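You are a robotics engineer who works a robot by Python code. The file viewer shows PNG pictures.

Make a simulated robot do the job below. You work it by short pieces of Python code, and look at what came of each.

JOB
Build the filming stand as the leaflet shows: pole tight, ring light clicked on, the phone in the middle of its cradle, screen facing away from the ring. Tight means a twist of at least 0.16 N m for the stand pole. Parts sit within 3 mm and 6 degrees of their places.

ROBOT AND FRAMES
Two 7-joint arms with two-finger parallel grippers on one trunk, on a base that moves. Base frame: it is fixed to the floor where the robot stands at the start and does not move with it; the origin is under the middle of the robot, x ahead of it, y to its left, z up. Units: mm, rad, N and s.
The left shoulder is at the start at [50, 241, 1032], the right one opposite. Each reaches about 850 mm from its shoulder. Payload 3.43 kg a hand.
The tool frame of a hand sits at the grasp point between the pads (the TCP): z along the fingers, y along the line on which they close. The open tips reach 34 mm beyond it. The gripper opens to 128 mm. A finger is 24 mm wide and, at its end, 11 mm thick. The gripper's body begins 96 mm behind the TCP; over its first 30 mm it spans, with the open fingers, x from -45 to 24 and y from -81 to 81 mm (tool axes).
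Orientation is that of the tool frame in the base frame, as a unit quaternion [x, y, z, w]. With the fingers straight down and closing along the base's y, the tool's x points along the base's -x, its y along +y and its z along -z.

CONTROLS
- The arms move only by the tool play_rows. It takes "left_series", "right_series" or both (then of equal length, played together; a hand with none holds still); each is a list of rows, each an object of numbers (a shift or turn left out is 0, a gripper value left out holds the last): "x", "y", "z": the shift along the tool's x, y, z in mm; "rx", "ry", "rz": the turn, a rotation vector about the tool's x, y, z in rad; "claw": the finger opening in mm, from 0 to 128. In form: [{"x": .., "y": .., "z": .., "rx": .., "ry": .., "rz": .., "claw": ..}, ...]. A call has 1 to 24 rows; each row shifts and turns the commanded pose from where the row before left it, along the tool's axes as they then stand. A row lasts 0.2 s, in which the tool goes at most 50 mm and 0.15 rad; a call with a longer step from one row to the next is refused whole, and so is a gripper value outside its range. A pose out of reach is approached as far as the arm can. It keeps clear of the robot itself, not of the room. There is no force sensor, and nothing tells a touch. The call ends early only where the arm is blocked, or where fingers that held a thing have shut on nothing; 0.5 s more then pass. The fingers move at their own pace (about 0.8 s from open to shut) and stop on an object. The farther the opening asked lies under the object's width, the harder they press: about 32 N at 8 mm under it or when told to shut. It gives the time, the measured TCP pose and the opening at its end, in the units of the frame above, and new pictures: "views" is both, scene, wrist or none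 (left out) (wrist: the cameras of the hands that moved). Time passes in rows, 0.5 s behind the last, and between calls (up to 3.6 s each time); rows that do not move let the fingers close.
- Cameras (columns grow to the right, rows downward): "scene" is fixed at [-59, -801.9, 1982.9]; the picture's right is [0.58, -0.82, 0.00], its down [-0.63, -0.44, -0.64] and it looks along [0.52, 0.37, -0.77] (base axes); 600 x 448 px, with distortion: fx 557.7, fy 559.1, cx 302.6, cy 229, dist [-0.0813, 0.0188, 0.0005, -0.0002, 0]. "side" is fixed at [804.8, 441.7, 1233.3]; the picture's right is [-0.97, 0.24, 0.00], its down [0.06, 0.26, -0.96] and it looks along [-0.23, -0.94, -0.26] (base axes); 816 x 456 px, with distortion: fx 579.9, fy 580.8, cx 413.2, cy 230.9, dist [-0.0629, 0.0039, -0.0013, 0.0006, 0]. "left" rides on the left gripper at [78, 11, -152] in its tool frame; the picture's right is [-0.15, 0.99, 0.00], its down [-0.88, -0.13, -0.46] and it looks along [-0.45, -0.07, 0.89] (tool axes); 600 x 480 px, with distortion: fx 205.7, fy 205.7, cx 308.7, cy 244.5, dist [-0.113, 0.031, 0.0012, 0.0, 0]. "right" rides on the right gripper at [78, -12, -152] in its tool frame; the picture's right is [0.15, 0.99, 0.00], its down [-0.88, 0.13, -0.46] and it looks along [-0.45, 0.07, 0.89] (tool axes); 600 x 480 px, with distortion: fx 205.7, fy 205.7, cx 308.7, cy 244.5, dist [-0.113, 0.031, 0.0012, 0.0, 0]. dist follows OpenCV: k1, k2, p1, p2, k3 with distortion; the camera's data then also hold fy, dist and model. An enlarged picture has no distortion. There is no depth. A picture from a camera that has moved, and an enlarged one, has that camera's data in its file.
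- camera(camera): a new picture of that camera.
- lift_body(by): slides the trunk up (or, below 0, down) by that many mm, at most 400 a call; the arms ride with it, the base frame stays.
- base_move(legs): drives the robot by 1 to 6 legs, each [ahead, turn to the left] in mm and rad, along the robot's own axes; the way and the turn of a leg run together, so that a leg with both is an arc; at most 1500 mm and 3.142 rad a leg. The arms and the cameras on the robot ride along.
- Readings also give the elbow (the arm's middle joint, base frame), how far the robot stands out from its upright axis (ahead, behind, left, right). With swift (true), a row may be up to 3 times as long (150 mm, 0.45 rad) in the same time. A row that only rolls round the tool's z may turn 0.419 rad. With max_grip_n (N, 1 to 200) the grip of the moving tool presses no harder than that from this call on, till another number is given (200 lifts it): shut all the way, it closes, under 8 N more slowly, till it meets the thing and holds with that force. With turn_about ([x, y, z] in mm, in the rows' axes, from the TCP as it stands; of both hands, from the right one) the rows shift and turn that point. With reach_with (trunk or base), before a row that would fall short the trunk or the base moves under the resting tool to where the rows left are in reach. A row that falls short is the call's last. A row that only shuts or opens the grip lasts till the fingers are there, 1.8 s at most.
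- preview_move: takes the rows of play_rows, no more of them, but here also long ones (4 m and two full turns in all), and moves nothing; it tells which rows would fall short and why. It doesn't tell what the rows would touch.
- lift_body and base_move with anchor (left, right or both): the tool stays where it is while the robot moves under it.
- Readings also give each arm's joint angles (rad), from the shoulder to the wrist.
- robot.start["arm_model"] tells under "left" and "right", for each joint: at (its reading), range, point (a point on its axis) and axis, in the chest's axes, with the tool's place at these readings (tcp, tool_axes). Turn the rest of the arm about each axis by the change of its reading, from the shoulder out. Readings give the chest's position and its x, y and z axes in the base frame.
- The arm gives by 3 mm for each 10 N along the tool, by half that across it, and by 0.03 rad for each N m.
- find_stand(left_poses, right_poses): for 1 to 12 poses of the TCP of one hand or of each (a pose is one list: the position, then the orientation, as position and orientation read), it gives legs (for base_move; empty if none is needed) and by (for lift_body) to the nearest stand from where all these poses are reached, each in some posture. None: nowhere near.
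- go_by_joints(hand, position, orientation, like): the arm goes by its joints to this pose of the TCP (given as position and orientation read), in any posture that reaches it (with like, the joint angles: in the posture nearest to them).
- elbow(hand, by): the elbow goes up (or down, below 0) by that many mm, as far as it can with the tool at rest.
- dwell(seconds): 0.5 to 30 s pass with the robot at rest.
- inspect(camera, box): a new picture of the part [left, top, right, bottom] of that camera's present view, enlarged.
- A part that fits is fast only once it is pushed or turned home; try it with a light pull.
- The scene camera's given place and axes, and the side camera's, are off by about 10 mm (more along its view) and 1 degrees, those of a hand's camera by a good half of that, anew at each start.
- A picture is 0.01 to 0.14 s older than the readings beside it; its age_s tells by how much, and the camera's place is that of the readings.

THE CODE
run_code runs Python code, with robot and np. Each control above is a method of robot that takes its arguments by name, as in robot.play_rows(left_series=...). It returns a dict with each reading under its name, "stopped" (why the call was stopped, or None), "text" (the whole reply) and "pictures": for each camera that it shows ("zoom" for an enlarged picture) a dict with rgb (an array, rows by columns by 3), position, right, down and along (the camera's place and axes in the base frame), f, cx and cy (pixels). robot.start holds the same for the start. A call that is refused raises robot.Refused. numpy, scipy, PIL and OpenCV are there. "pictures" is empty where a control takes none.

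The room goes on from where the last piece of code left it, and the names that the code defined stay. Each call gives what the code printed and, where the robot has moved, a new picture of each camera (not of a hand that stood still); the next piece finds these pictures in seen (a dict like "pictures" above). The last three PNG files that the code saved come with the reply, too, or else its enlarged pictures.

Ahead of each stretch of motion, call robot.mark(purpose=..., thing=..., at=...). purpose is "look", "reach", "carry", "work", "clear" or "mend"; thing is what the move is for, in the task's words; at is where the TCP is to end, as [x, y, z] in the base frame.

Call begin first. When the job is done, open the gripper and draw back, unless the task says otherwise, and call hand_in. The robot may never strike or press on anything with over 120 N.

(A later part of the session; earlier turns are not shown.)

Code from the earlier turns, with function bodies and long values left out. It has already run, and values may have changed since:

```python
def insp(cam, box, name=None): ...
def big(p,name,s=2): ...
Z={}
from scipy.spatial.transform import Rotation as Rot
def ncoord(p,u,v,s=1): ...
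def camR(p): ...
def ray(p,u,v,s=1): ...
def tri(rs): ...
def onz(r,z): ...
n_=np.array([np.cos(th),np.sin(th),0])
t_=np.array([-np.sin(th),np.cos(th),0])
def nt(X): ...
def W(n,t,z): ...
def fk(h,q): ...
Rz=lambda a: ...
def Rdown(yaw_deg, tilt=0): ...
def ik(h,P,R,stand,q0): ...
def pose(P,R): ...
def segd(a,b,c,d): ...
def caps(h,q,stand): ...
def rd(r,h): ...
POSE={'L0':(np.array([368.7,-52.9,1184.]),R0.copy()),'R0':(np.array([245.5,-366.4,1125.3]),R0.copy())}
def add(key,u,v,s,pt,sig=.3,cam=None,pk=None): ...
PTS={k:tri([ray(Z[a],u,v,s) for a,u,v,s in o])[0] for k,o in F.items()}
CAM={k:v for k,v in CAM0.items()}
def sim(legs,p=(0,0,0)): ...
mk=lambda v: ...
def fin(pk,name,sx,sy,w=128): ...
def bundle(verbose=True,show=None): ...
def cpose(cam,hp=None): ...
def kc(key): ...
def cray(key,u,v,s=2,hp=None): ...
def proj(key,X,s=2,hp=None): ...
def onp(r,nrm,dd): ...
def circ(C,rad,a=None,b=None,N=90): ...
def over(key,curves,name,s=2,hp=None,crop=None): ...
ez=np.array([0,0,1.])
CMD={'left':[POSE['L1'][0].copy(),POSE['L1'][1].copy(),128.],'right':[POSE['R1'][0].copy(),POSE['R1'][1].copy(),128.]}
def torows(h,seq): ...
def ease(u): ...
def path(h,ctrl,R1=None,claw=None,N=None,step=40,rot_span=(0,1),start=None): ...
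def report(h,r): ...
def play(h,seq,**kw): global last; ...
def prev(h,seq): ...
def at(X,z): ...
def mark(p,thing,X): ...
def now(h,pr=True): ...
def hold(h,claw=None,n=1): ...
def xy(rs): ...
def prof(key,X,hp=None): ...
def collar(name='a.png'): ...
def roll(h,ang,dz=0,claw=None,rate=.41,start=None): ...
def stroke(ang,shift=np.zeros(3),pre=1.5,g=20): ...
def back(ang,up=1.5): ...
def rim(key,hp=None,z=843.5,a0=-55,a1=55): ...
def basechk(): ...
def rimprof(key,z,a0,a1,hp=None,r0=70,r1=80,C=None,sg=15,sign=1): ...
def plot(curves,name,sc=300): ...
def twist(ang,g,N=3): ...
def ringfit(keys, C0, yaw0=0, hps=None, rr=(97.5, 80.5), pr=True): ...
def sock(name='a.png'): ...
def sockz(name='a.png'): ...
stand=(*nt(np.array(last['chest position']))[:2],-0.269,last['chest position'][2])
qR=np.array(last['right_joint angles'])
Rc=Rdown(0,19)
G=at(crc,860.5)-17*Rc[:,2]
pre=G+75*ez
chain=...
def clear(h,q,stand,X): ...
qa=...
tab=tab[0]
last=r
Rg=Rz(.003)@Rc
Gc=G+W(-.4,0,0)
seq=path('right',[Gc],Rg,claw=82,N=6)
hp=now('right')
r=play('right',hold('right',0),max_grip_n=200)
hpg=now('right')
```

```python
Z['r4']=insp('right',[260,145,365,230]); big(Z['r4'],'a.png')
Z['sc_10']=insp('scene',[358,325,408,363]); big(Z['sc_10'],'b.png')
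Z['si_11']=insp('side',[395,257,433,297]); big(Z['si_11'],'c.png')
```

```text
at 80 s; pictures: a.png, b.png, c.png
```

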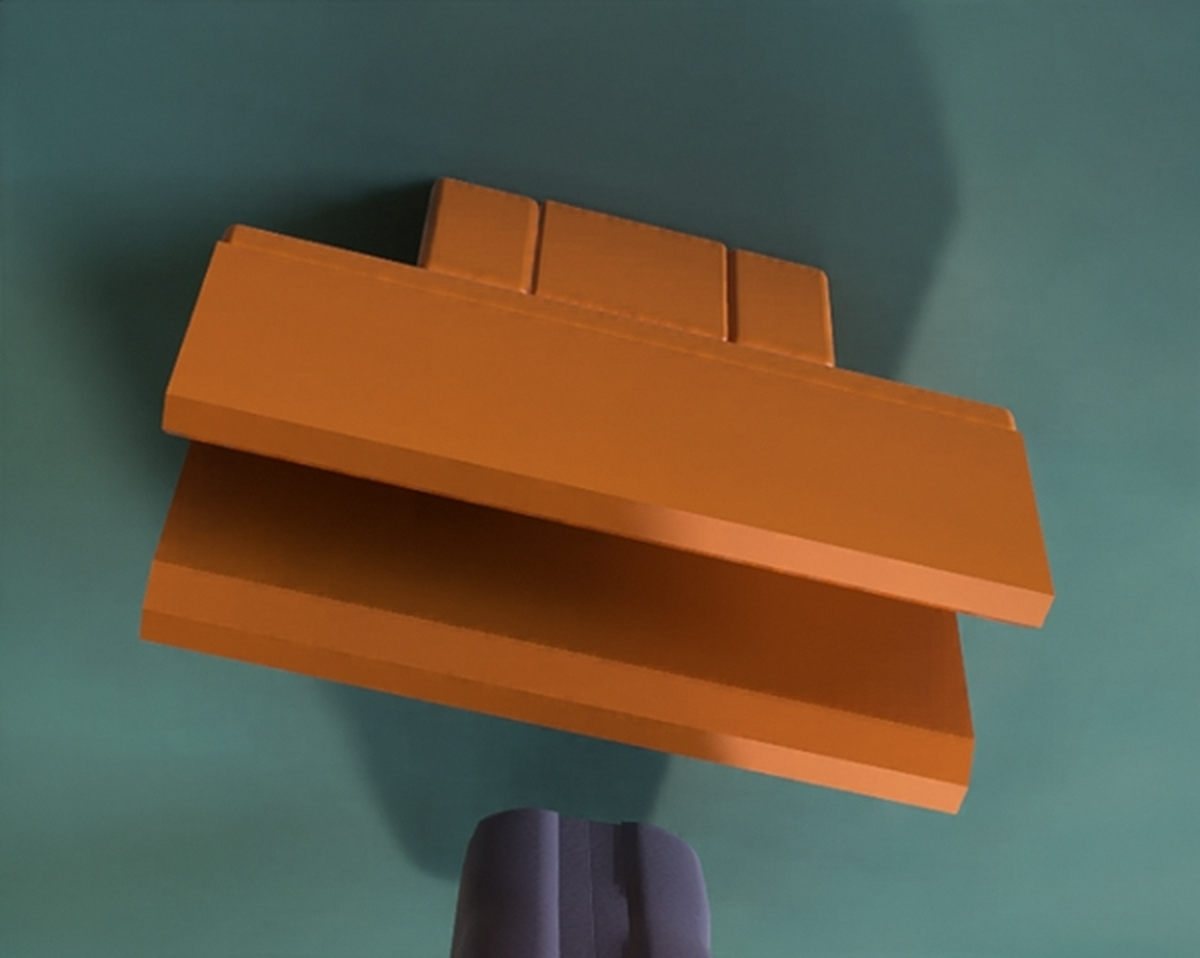

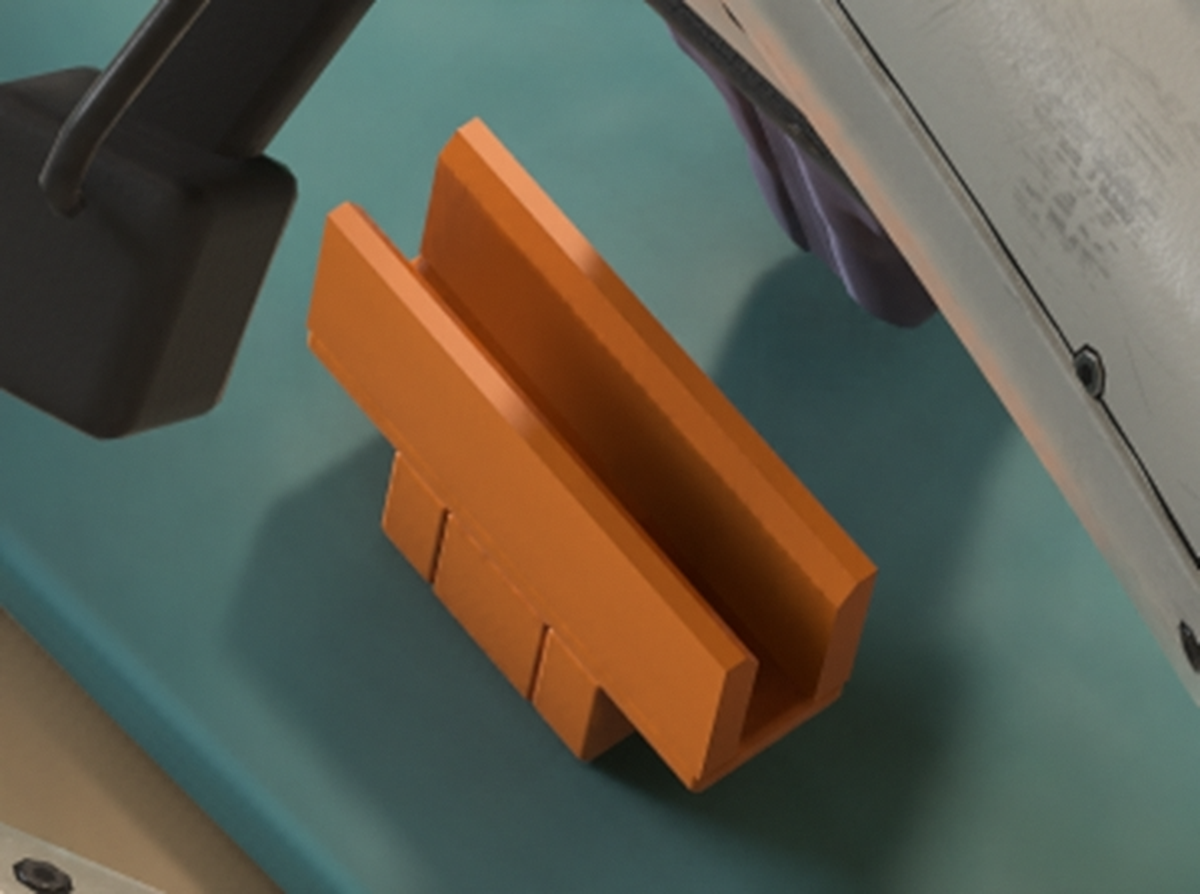

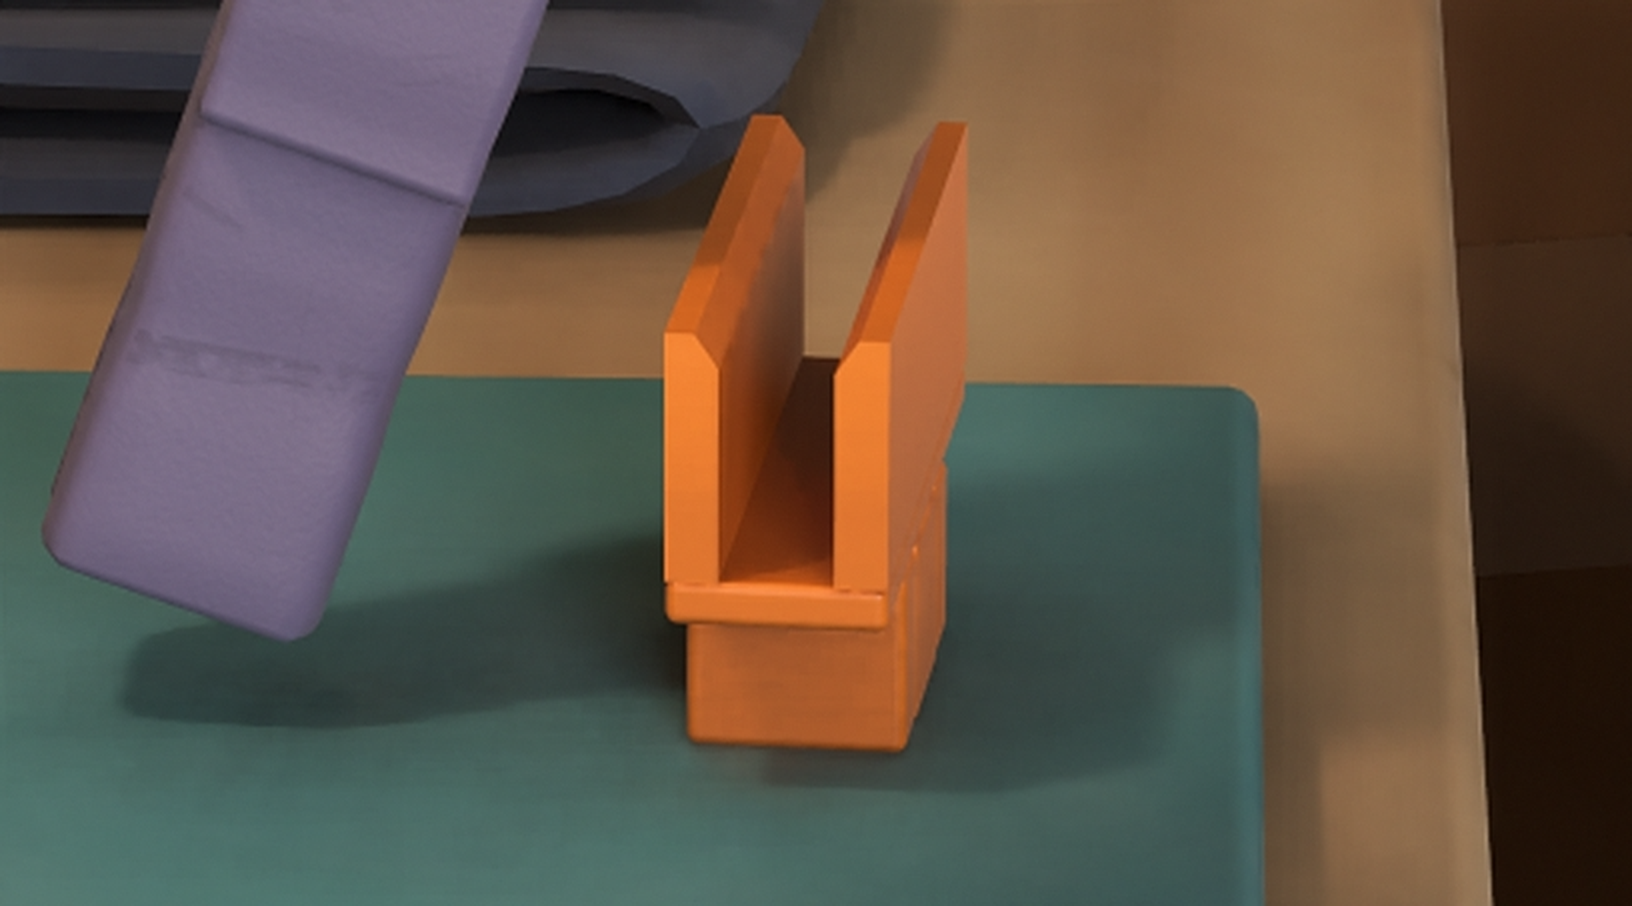

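```python
P,R=rd(last,'right'); POSE['R3']=((P+hpg[0])/2,Rot.from_matrix(np.array([R,hpg[1]])).mean().as_matrix())
C2={'nL':[(1048,612),(337,209),(876,343)],'fL':[(963,800),(467,123),(680,333)],'nR':[(165,413),(740,665),(952,123)],'fR':[(143,624),(869,574),(766,115)]}
for k,(a,b,c) in C2.items():
    PTS['c2'+k]=tri([cray('sc_10',*b),cray('si_11',*c)])[0]
    add('r4',*a,2,('w','c2'+k),.15,'right','R3'); add('sc_10',*b,2,('w','c2'+k),.2); add('si_11',*c,2,('w','c2'+k),.2)
for u,v,sx,sy in[(182,345,1,-1),(1039,462,1,1),(984,673,-1,1)]: add('r3a',u,v,2,fin('R3','Tpad',sx,sy,81.6),.25,'right','R3')
CAMold=dict(CAM)
bundle(show=['c2nL','c2fL','c2nR','c2fR','stud','ph_L','ph_R'])
c2=np.mean([PTS['c2'+k] for k in C2],0); d=nt(PTS['c2nL']+PTS['c2fL']-PTS['c2nR']-PTS['c2fR']); yaw2=np.arctan2(-d[0],d[1]); print(nt(c2),yaw2,nt(PQ['R3'][0]))
tab=tri([cray('sc_t',484,376),cray('si_t',888,284)])[0]; print(nt(tab))
for tl in (19,17):
    Rg=Rdown(np.rad2deg(yaw2),tl); Rt=Rdown(.2,tl); G2=at(c2,861)-17*Rg[:,2]; T=at(tab,1055)-17*Rt[:,2]
    test=[(G2,Rg,None),(G2+W(10,0,25),Rg,None),(G2+W(35,10,75),Rg,None),(W(725,-400,1040),Rt,None),(T+25*ez,Rt,None)]
    prev('right',test); q=np.array(last['right_joint angles'])
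    for p,r_,_ in test: q,e,_=ik('right',p,r_,stand,q); print(q,round(e,1))
```

```text
scene [ 1.01 -3.79 10.31  1.07 -4.42 -5.45] +- [0.98 1.39 1.09 1.09 0.86 0.86]
side [-4.17 -0.8  -0.81 -6.69  4.81 10.63] +- [0.89 0.75 0.85 0.78 0.8  0.91]
left [  1.79  -0.65   9.01   2.95   0.14 -10.51] +- [0.32 0.3  0.43 1.3  1.41 1.16]
right [  2.77  -1.21 -11.95  -1.22   2.84   3.18] +- [0.35 0.34 0.58 1.49 1.52 1.34]
stud [ 770.85 -250.87  866.05] +- [0.39 0.34 0.55]
ph_L [ 930.54 -361.07  899.57] +- [0.47 0.42 0.54]
ph_R [ 931.23 -498.64  899.42] +- [0.51 0.45 0.56]
c2nL [ 684.58 -406.71  873.85] +- [0.33 0.28 0.45]
c2fL [ 700.98 -408.13  873.95] +- [0.34 0.28 0.45]
c2nR [ 679.54 -466.38  873.78] +- [0.34 0.32 0.48]
c2fR [ 695.87 -467.69  873.83] +- [0.35 0.32 0.47]
L0 [ 0.05 -0.13 -0.12  0.11 -0.15  0.4 ]
R0 [-0.19  0.03 -0.08 -0.07 -0.22 -0.14]
L1 [-0.01 -0.18 -0.5  -0.62  0.52  0.67]
R1 [ 0.08 -0.02  0.23  0.26  0.09 -0.34]
L2 [ 0.66  0.21  0.36  0.23 -0.26 -0.16]
R2 [-0.12 -0.06 -0.1   0.05  0.11 -0.09]
R3 [-0.35  0.17  0.16 -0.11  0.05  0.23]
  res l1_b ('w', 'cr_near_L') [-0.67 -0.5 ]
  res r1_a ('w', 'cr_near_R') [ 0.73 -0.68]
  res r1_a ('w', 'ph_L') [-0.67  0.19]
  res sc_L1 ('f', 'L1', 'Tpad', 1, 1, 128) [-0.49 -0.06]
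  res r3a ('f', 'R3', 'Tpad', 1, -1, 81.6) [0.38 0.17]
[ 690.24 -437.23  873.85] -0.08491451237289718 [ 734.98 -431.83  874.88]
[ 734.65 -250.62 1040.17]
right hand would fall short: row 1, 2 (row 1: joint 4 at its end (1 is at the shoulder); short by 14.0 mm and 0.017 rad; another posture of the arm reaches the last pose; with reach_with the robot looks for a place from which the rows are in reach)
[ 1.42  1.23 -1.71  2.5   1.01 -1.4   1.42] 12.4
[ 1.35  1.23 -1.5   2.5   1.11 -1.48  1.37] 8.6
[ 1.47  1.16 -1.4   2.46  1.28 -1.58  1.36] 0.0
[ 1.68  1.03 -1.26  2.37  1.58 -1.73  1.31] 0.0
[ 1.85  0.44 -1.28  2.08  1.66 -1.82  1.64] 0.0
right hand would fall short: row 1 (row 1: joint 4 at its end (1 is at the shoulder); short by 7.0 mm and 0.017 rad; another posture of the arm reaches the last pose; with reach_with the robot looks for a place from which the rows are in reach)
[ 1.54  1.22 -1.82  2.5   1.06 -1.37  1.43] 6.2
[ 1.57  1.23 -1.72  2.5   1.16 -1.42  1.4 ] 2.2
[ 1.68  1.16 -1.62  2.43  1.35 -1.51  1.36] 0.0
[ 1.87  1.04 -1.47  2.34  1.64 -1.64  1.29] 0.0
[ 1.99  0.47 -1.42  2.05  1.76 -1.7   1.59] 0.0
at 80 s; pictures: scene, side
```

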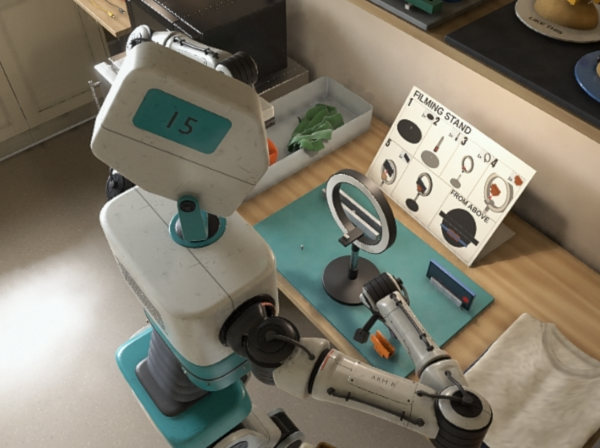

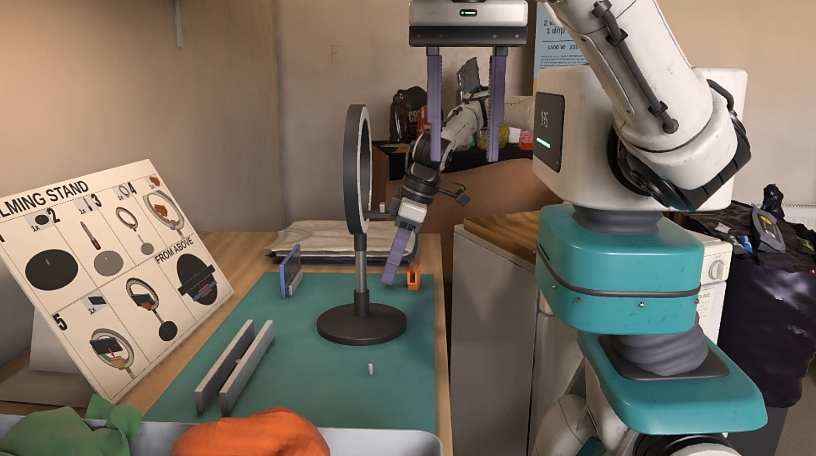

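```python
for tl in (14,13):
    Rg=Rdown(np.rad2deg(yaw2),tl); Rt=Rdown(.2,tl); G2=at(c2,861)-18*Rg[:,2]; T=at(tab,1055)-18*Rt[:,2]
    test=[(G2,Rg,None),(G2+W(8,0,22),Rg,None),(G2+W(30,10,70),Rg,None),(W(720,-400,1040),Rt,None),(T+25*ez,Rt,None)]
    prev('right',test); q=np.array(last['right_joint angles'])
    for p,r_,_ in test: q,e,_=ik('right',p,r_,stand,q); print(q,round(e,1))
    print('body corner',nt(T+Rt@[-45,0,-96]),'ring face n 760.1')
```

```text
every row is in reach
[ 1.67  1.21 -1.92  2.49  1.14 -1.34  1.42] 0.0
[ 1.72  1.21 -1.87  2.48  1.23 -1.38  1.39] 0.0
[ 1.83  1.14 -1.78  2.4   1.42 -1.45  1.35] 0.0
[ 2.01  1.03 -1.62  2.31  1.72 -1.59  1.27] 0.0
[ 2.08  0.47 -1.53  2.    1.85 -1.62  1.54] 0.0
body corner [ 750.73 -250.57 1176.5 ] ring face n 760.1
every row is in reach
[ 1.67  1.21 -1.92  2.48  1.16 -1.35  1.41] 0.0
[ 1.72  1.2  -1.87  2.46  1.26 -1.38  1.38] 0.0
[ 1.83  1.14 -1.78  2.39  1.44 -1.46  1.34] 0.0
[ 2.01  1.02 -1.62  2.29  1.74 -1.59  1.26] 0.0
[ 2.08  0.47 -1.53  1.99  1.87 -1.62  1.52] 0.0
body corner [ 752.85 -250.56 1176.2 ] ring face n 760.1
at 80 s; pictures: scene, side
```

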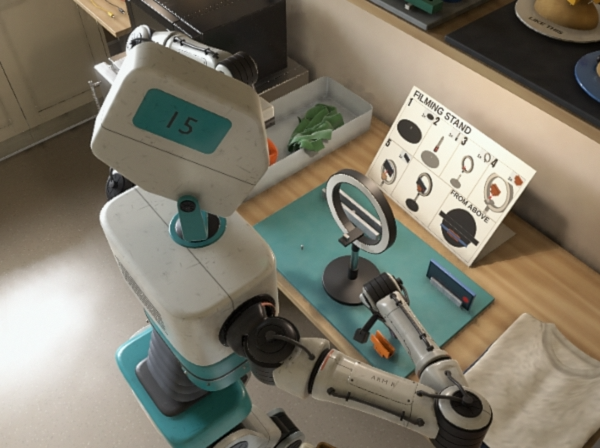

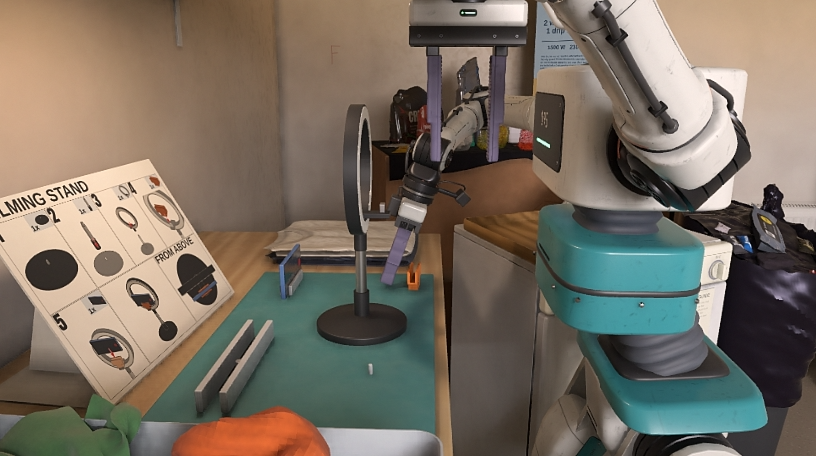

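```python
tl=14; Rg=Rdown(np.rad2deg(yaw2)+.15,tl); G2=at(c2,861)-18*Rg[:,2]
off=PQ['R3'][0]-CMD['right'][0]; CMD['right'][0]=CMD['right'][0]+off
mark('mend','phone cradle',G2)
play('right',hold('right',92)+path('right',[G2],Rg,N=4)); hp=now('right')
Z['r5']=insp('right',[255,180,365,275]); big(Z['r5'],'a.png')
Z['si_11']=insp('side',[395,250,433,297]); big(Z['si_11'],'c.png',1.5)
```

```text
right t 82.1 cmd [ 685.9  -436.87  878.47] meas-cmd [-0.74  2.11  2.23] rot mrad [ 1.01 -4.33 -1.17] w 92.0 q [1.644, 1.211, -1.894, 2.498, 1.131, -1.358, 1.424] stopped None
["right joints allow a turn about the tool's z of: [1.571, -4.538]"]
by cam: meas-cmd [0.6  0.16 0.99] [ 4.11 -8.32 -2.93]
at 82 s; pictures: scene, right, side, a.png, c.png
```

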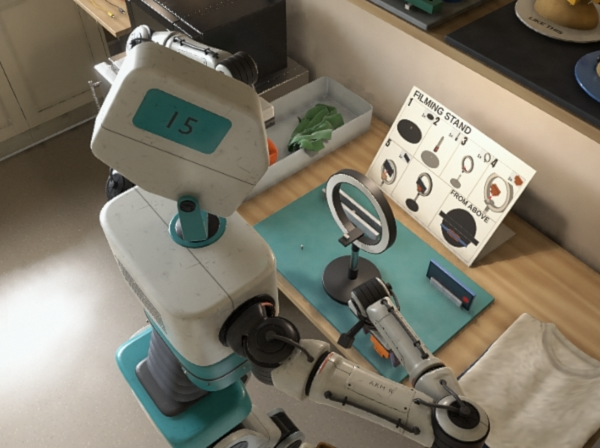

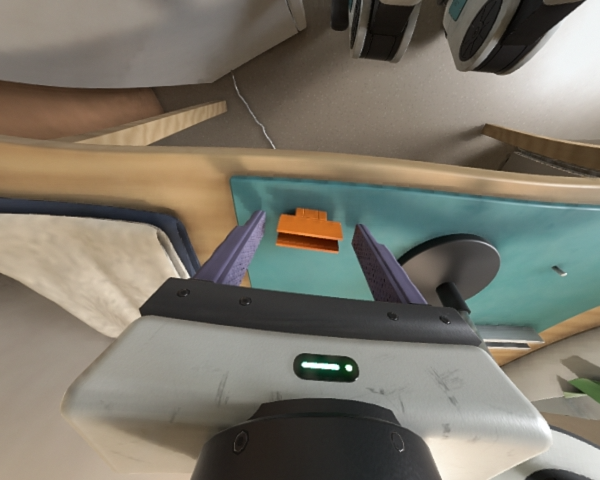

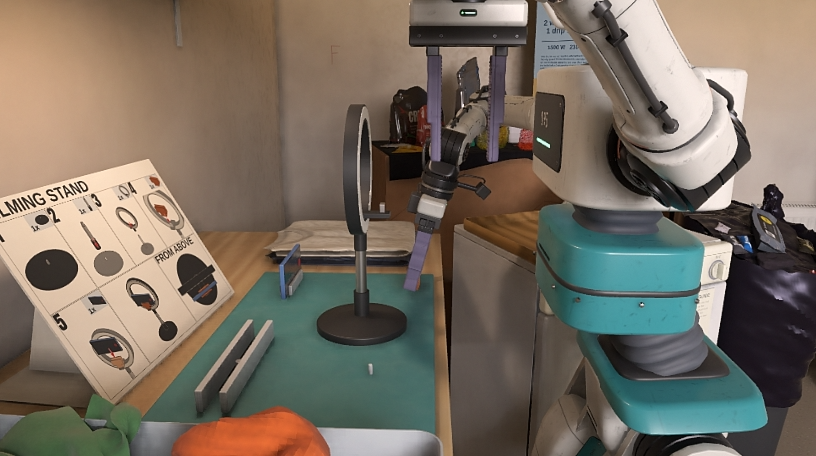

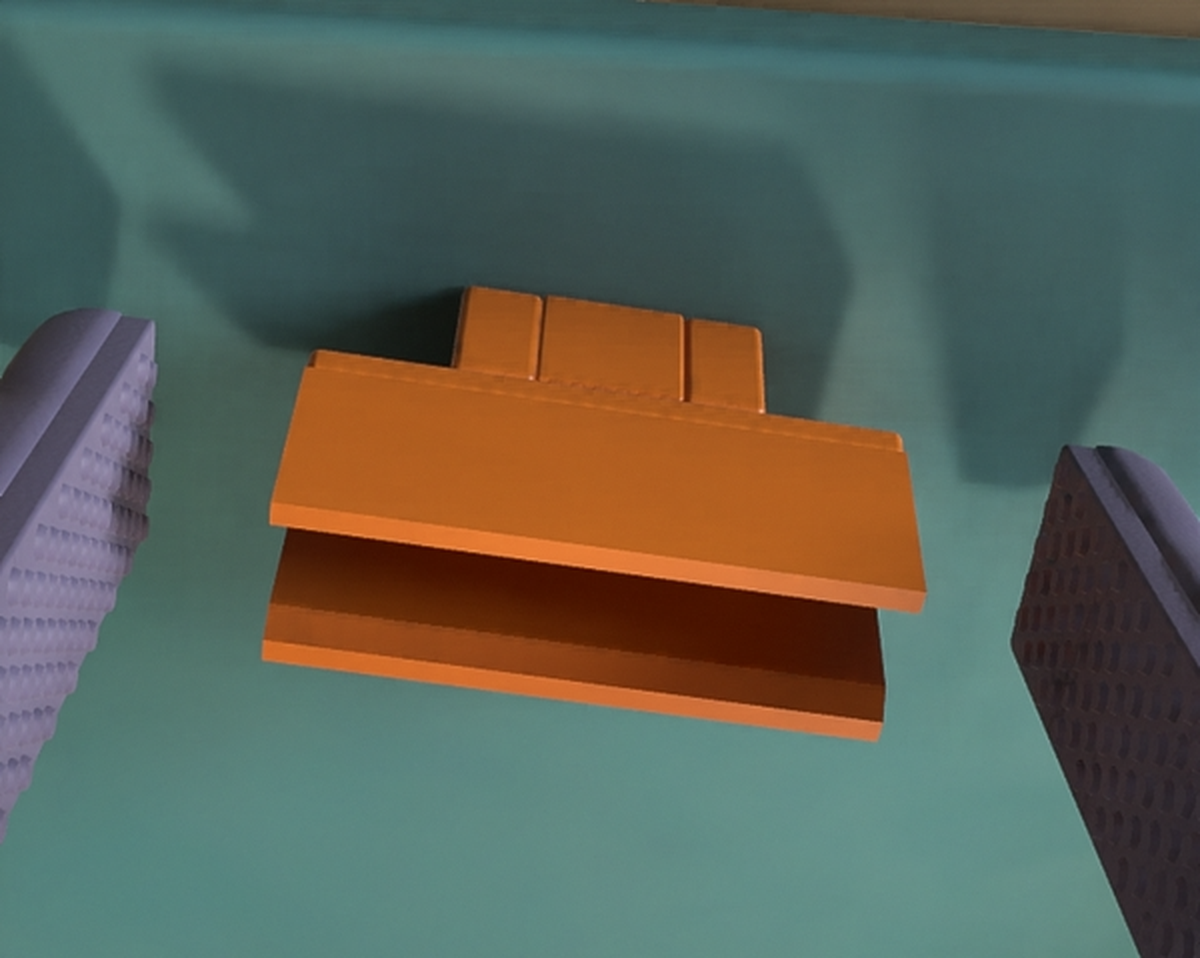

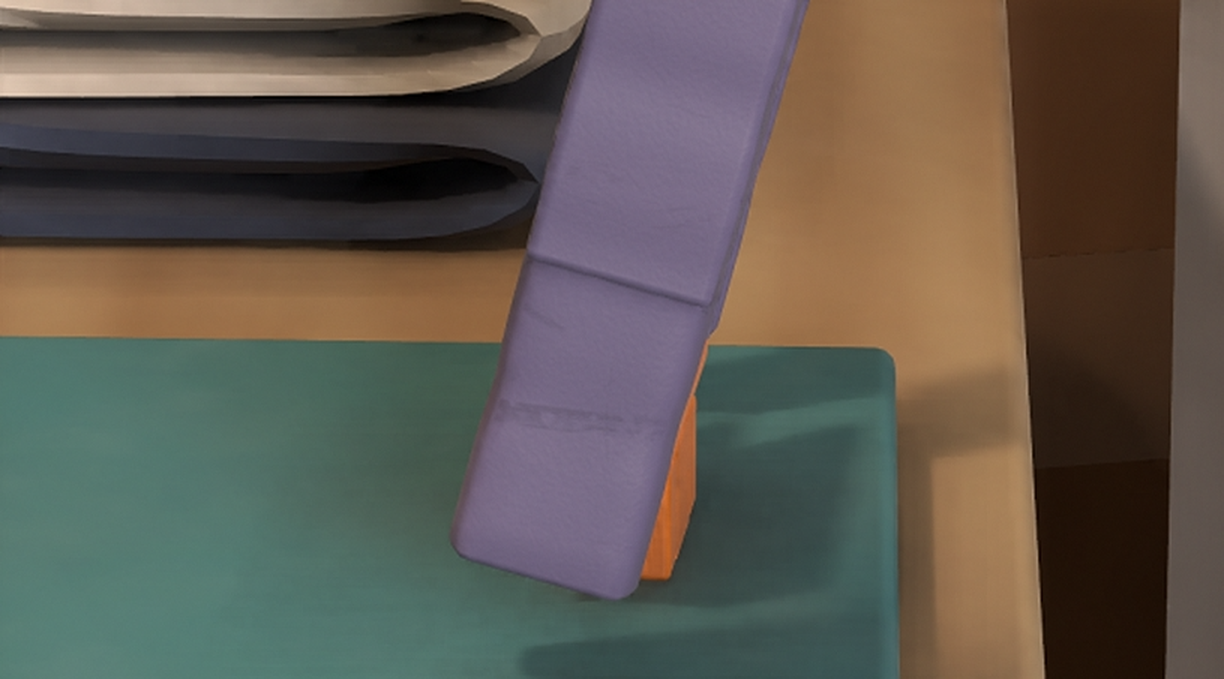

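```python
mark('reach','phone cradle',G2)
r=play('right',hold('right',0)); hpg=now('right')
Z['r6']=insp('right',[255,180,365,275]); big(Z['r6'],'a.png')
print([proj('r6',PTS['c2'+k],2,hpg) for k in C2])
```

```text
right t 83.3 cmd [ 685.9  -436.87  878.47] meas-cmd [-0.84  2.08  2.43] rot mrad [ 1.59 -2.34  0.74] w 59.3 q [1.644, 1.213, -1.892, 2.496, 1.136, -1.358, 1.422] stopped None
["right joints allow a turn about the tool's z of: [1.571, -4.538]"]
by cam: meas-cmd [0.52 0.15 1.11] [ 3.04 -5.71 -2.16]
[array([[933.44, 598.93]]), array([[890.33, 728.67]]), array([[280.98, 510.68]]), array([[274.19, 647.08]])]
at 83 s; pictures: scene, right, side, a.png
```

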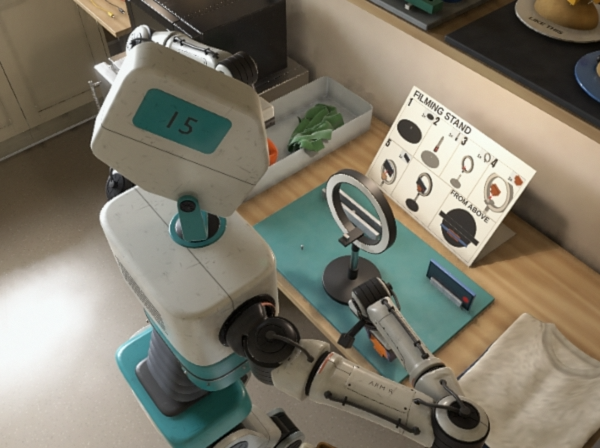

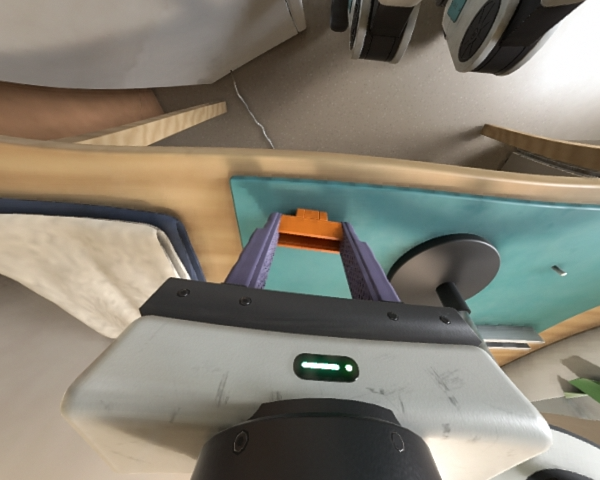

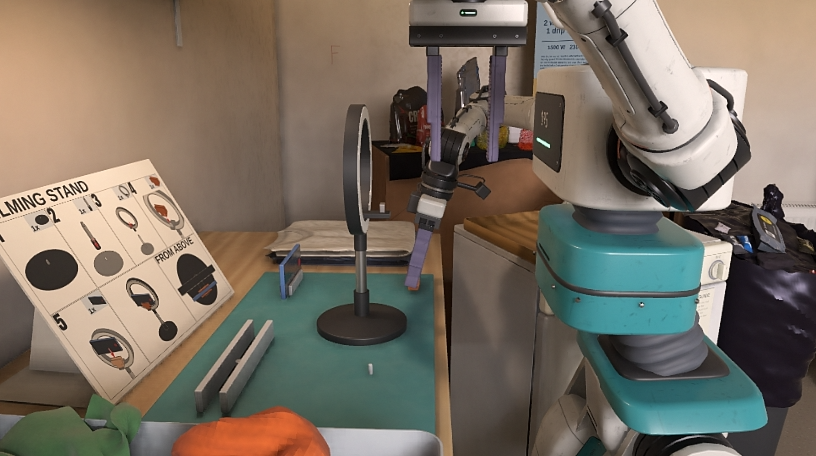

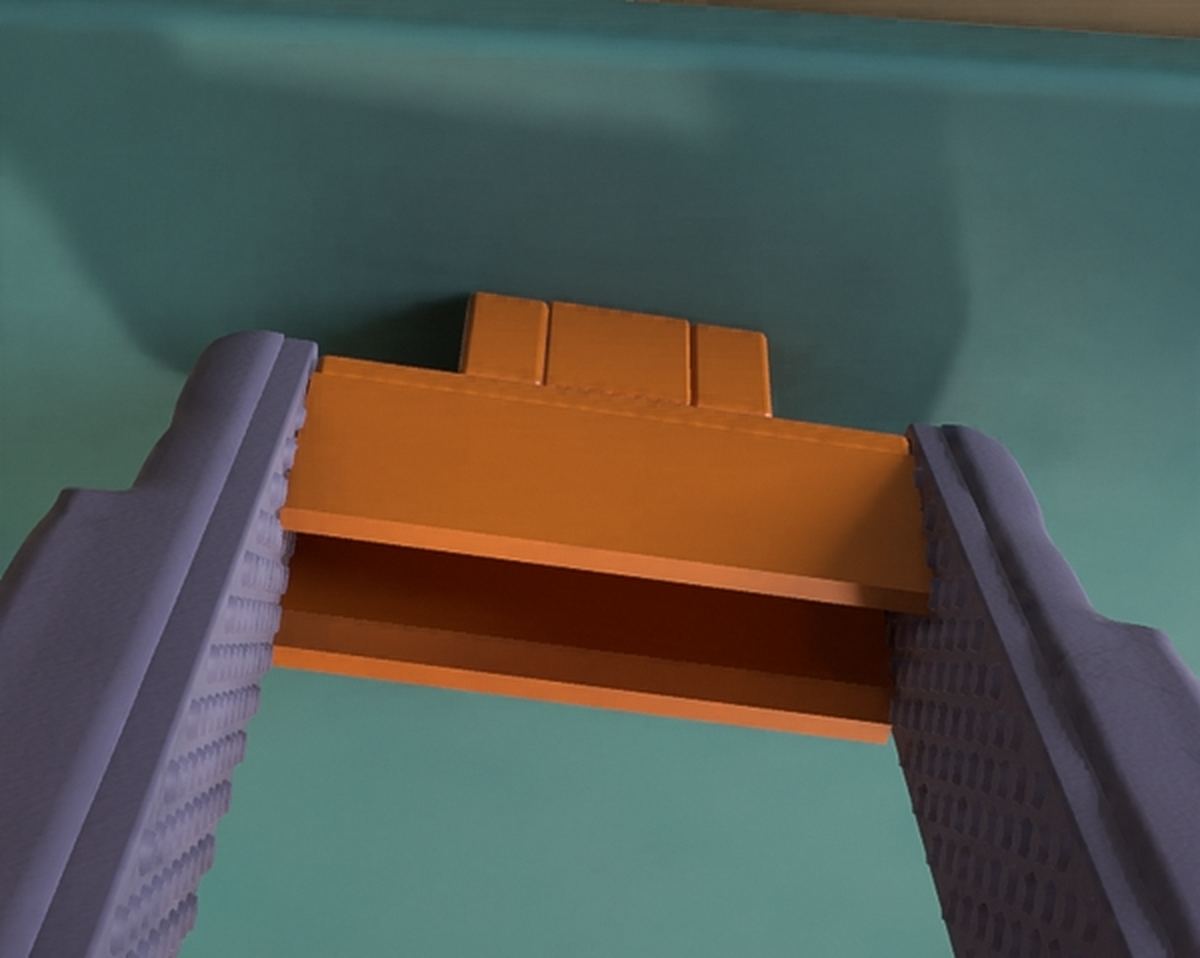

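```python
P,R,_=CMD['right']; cb0=at(c2,832.2)+W(.3,.8,0); dR=Rz(.004-yaw2-.003)
cb1=at(tab,1048); P1=cb1+dR@(P-cb0); R1=dR@R; print(nt(P1))
seq=path('right',[P+W(35,0,90),W(715,-430,1100),W(705,-330,1125),W(716,-255,1118),P1],R1,step=32,rot_span=(.1,.8))
print(np.array([nt(s[0]) for s in seq]))
t_prev=robot.preview_move(right_series=torows('right',seq))['text']; print(t_prev); assert 'every row' in t_prev
mark('carry','phone cradle',P1); play('right',seq); hp=now('right')
Z['r7']=insp('right',[255,170,365,265]); big(Z['r7'],'a.png')
Z['si_12']=insp('side',[355,180,405,222]); big(Z['si_12'],'b.png')
Z['sc_12']=insp('scene',[326,212,372,250]); big(Z['sc_12'],'c.png')
```

```text
[ 730.06 -251.46 1094.27]
[[ 691.   -436.78  892.95]
 [ 696.45 -436.23  912.22]
 [ 701.53 -434.65  935.56]
 [ 705.79 -431.22  962.07]
 [ 708.97 -424.95  990.61]
 [ 711.01 -414.76 1019.76]
 [ 712.03 -399.74 1047.67]
 [ 712.4  -379.6  1072.14]
 [ 712.67 -355.21 1091.13]
 [ 713.46 -328.63 1103.56]
 [ 715.27 -302.34 1109.49]
 [ 718.46 -278.67 1109.62]
 [ 723.41 -260.1  1104.4 ]
 [ 730.06 -251.46 1094.27]]
every row is in reach
right t 86.7 cmd [ 730.06 -251.46 1094.27] meas-cmd [ 1.41  0.57 -1.97] rot mrad [-1.72 -3.98  5.24] w 59.5 q [2.096, 0.471, -1.555, 2.012, 1.857, -1.592, 1.543] stopped None
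["right joints allow a turn about the tool's z of: [2.094, -4.538]"]
by cam: meas-cmd [ 0.    1.46 -1.11] [ 1.74 -5.29  3.  ]
at 87 s; pictures: scene, right, side, a.png, b.png, c.png
```

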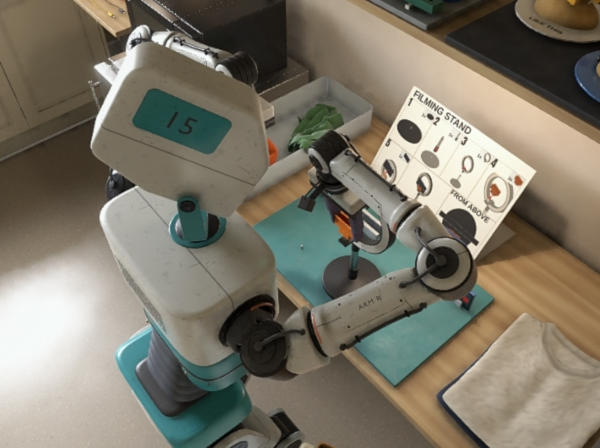

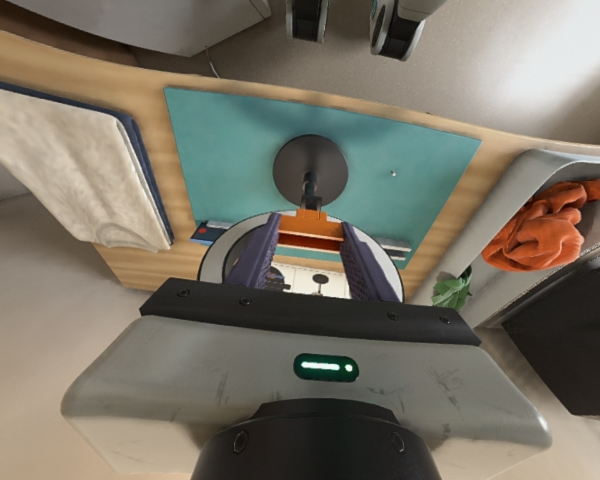

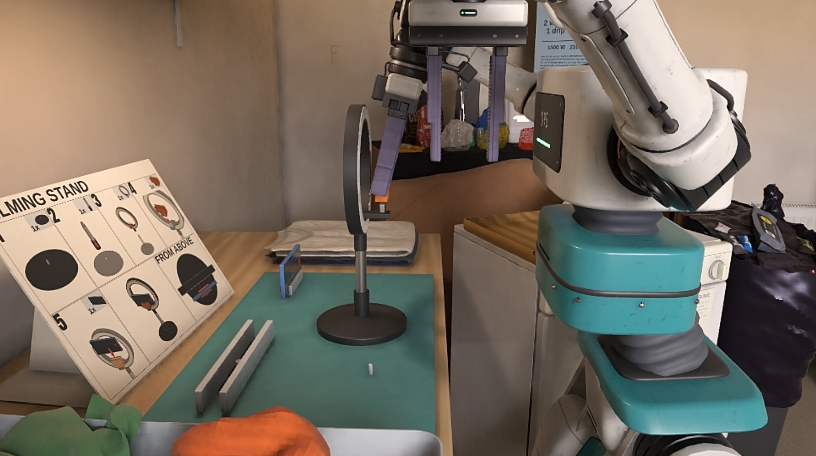

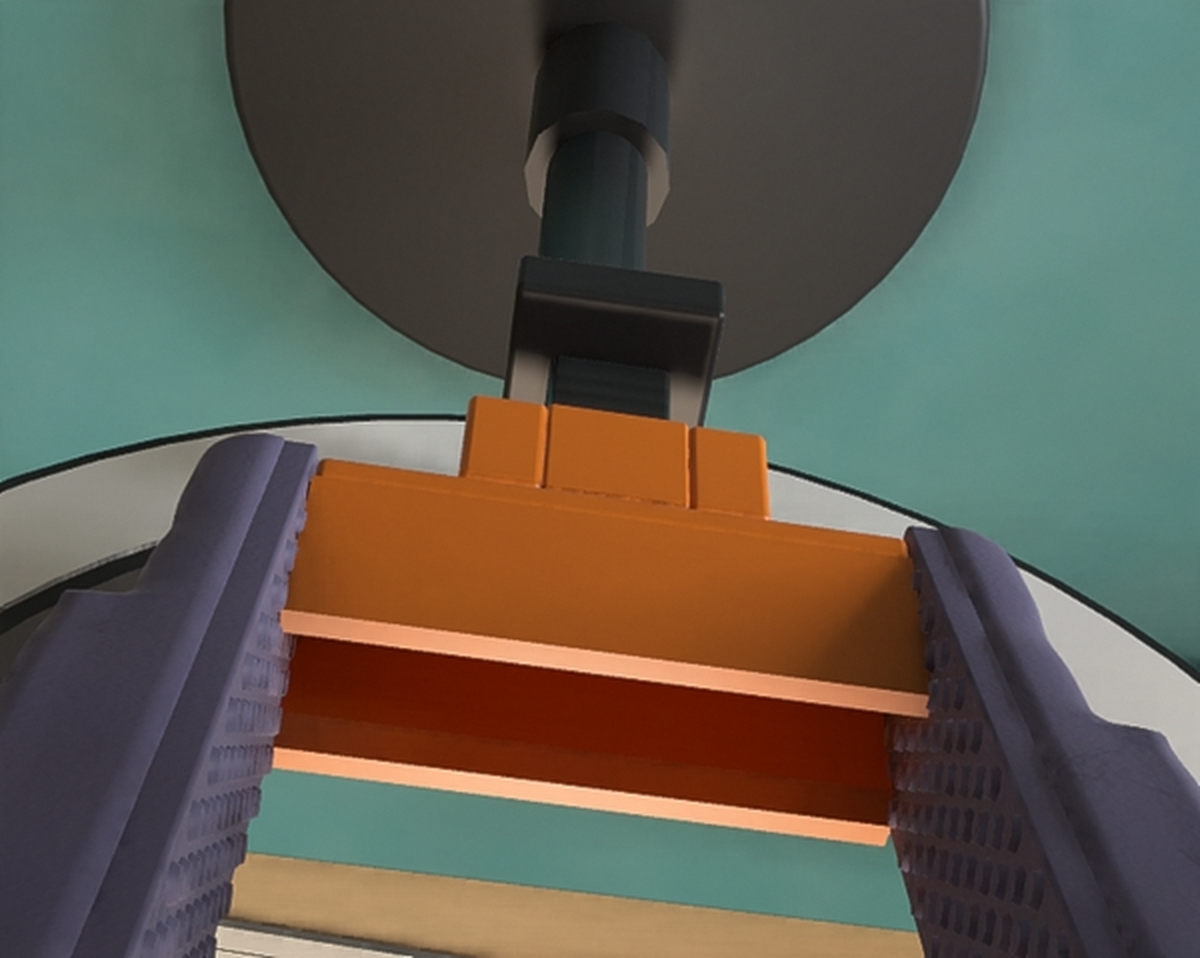

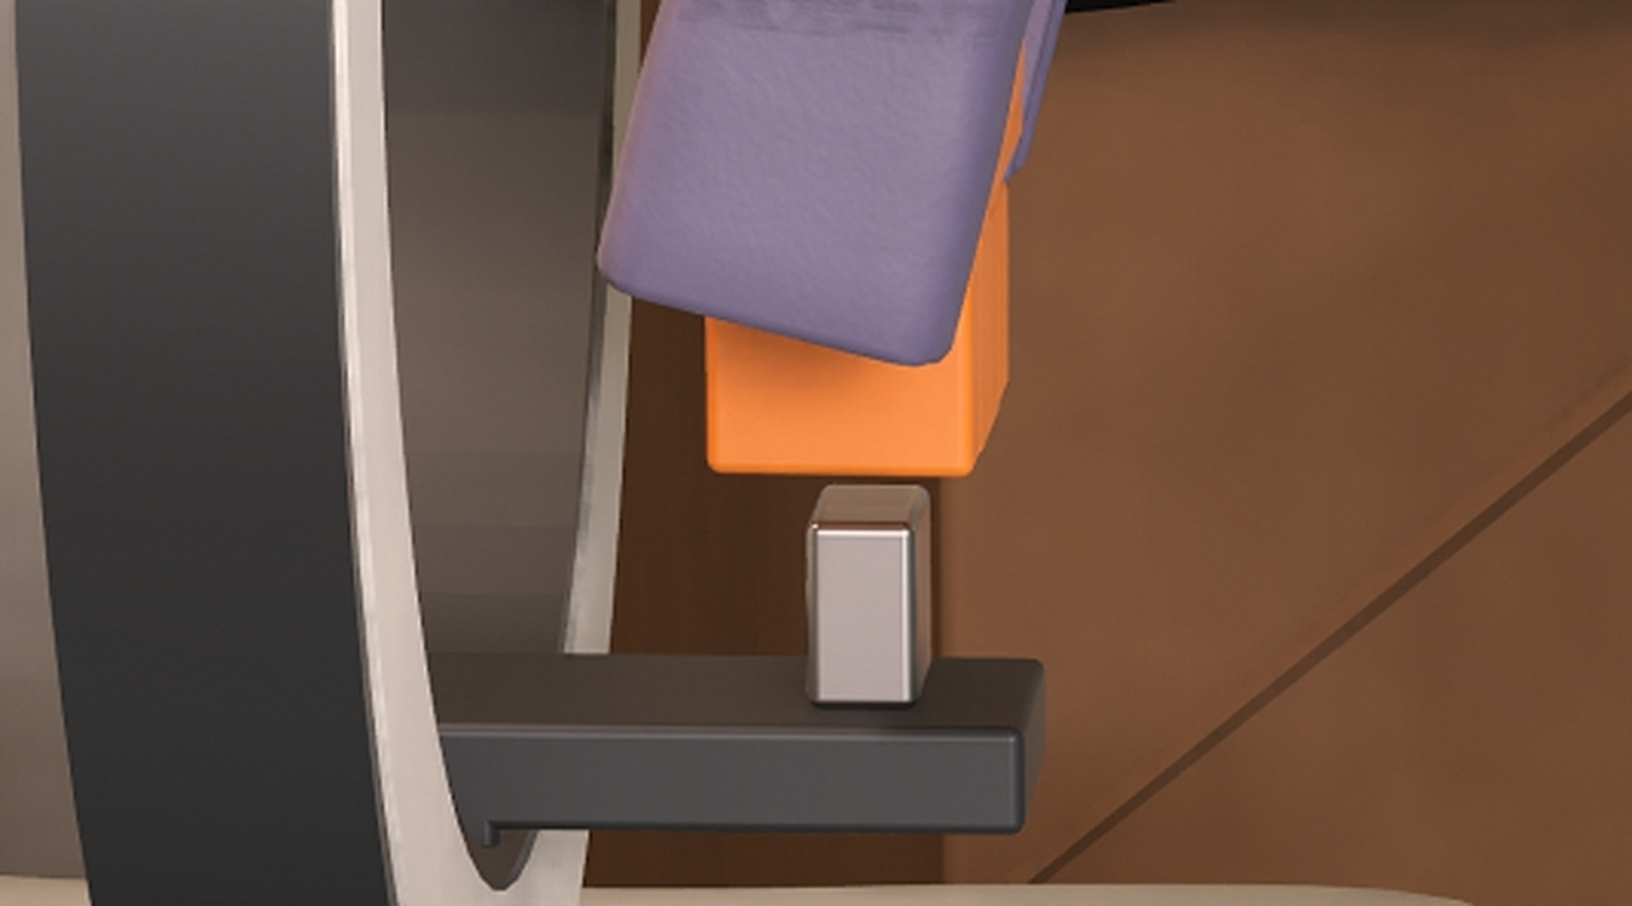

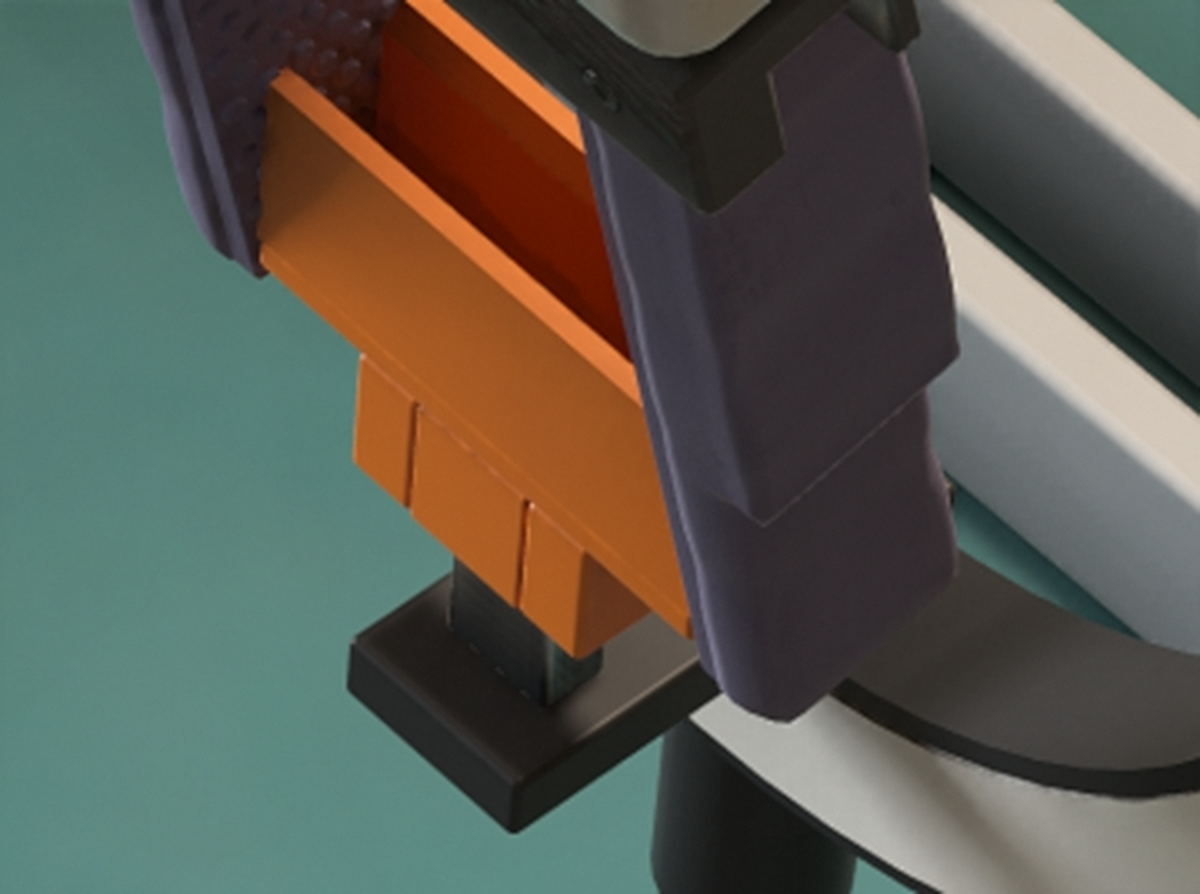

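```python
tn=nt(tab)
a=onp(cray('si_12',707.5,473),t_,tn[1]+16); b=onp(cray('si_12',973,477),t_,tn[1]+16); print('foot end',a,b,(a+b)/2)
c=onp(cray('si_12',806,600),t_,tn[1]+7); d=onp(cray('si_12',917,600),t_,tn[1]+7); print('tab end',c,d,(c+d)/2)
nf=b[0]
for key,hh,pp,nn in[('sc_12',None,[(353,461),(578,658)],nf),('sc_12',None,[(408,509),(519,608)],nf),('r7',hp,[(471,395),(765,436)],nf),('r7',hp,[(547,406),(690,426)],nf),('r7',hp,[(554,358),(669,373)],tn[0]-4),('r7',hp,[(517,291),(724,317)],tn[0]-11),('sc_12',None,[(346,686),(513,835)],tn[0]-11)]:
    x=[onp(cray(key,u,v,2,hh),n_,nn) for u,v in pp]; print(key,x[0],x[1],(x[0]+x[1])/2)
```

```text
foot end [ 744.66 -234.62 1045.81] [ 725.72 -234.62 1045.71] [ 735.19 -234.62 1045.76]
tab end [ 738.57 -243.62 1034.6 ] [ 730.55 -243.62 1034.68] [ 734.56 -243.62 1034.64]
sc_12 [ 725.72 -234.79 1046.4 ] [ 725.72 -265.87 1046.46] [ 725.72 -250.33 1046.43]
sc_12 [ 725.72 -242.46 1046.44] [ 725.72 -257.81 1046.22] [ 725.72 -250.14 1046.33]
r7 [ 725.72 -266.06 1045.92] [ 725.72 -234.43 1045.97] [ 725.72 -250.25 1045.94]
r7 [ 725.72 -257.94 1046.01] [ 725.72 -242.56 1046.05] [ 725.72 -250.25 1046.03]
r7 [ 730.65 -257.4  1027.43] [ 730.65 -244.05 1027.18] [ 730.65 -250.72 1027.31]
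r7 [ 723.65 -262.58 1025.99] [ 723.65 -238.88 1025.2 ] [ 723.65 -250.73 1025.6 ]
sc_12 [ 723.65 -238.25 1017.72] [ 723.65 -261.77 1017.67] [ 723.65 -250.01 1017.69]
at 87 s; pictures: none, as the robot has not moved
```

```python
P,R,_=CMD['right']; P1=P+W(-.6,-.35,0)
seq=path('right',[P1-2.5*ez],N=2); seq+=path('right',[P1-19*ez],N=5,start=[P1-2.5*ez,R,0])
mark('carry','phone cradle',seq[-1][0]); play('right',seq[:5]); hp=now('right')
e=nt(hp[0]-CMD['right'][0])[2]
if e<1.2: play('right',seq[5:]); hp=now('right')
Z['si_13']=insp('side',[355,180,405,222]); big(Z['si_13'],'b.png',1.5)
Z['sc_13']=insp('scene',[326,215,372,253]); big(Z['sc_13'],'c.png',1.5)
```

```text
right t 88.0 cmd [ 729.46 -251.81 1081.47] meas-cmd [-0.2   1.04  1.43] rot mrad [ 0.   -4.27  3.03] w 59.5 q [2.079, 0.476, -1.567, 2.037, 1.834, -1.576, 1.559] stopped None
["right joints allow a turn about the tool's z of: [2.094, -4.538]"]
by cam: meas-cmd [0.92 2.13 0.59] [ 2.32 -5.41  2.82]
right t 88.6 cmd [ 729.46 -251.81 1075.27] meas-cmd [-0.33  1.53  2.73] rot mrad [ 2.47 -2.53  4.72] w 59.5 q [2.07, 0.476, -1.574, 2.044, 1.82, -1.567, 1.564] stopped None
["right joints allow a turn about the tool's z of: [2.094, -4.538]"]
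by cam: meas-cmd [0.1  0.82 0.36] [ 1.86 -4.14  2.34]
at 89 s; pictures: scene, right, side, b.png, c.png
```

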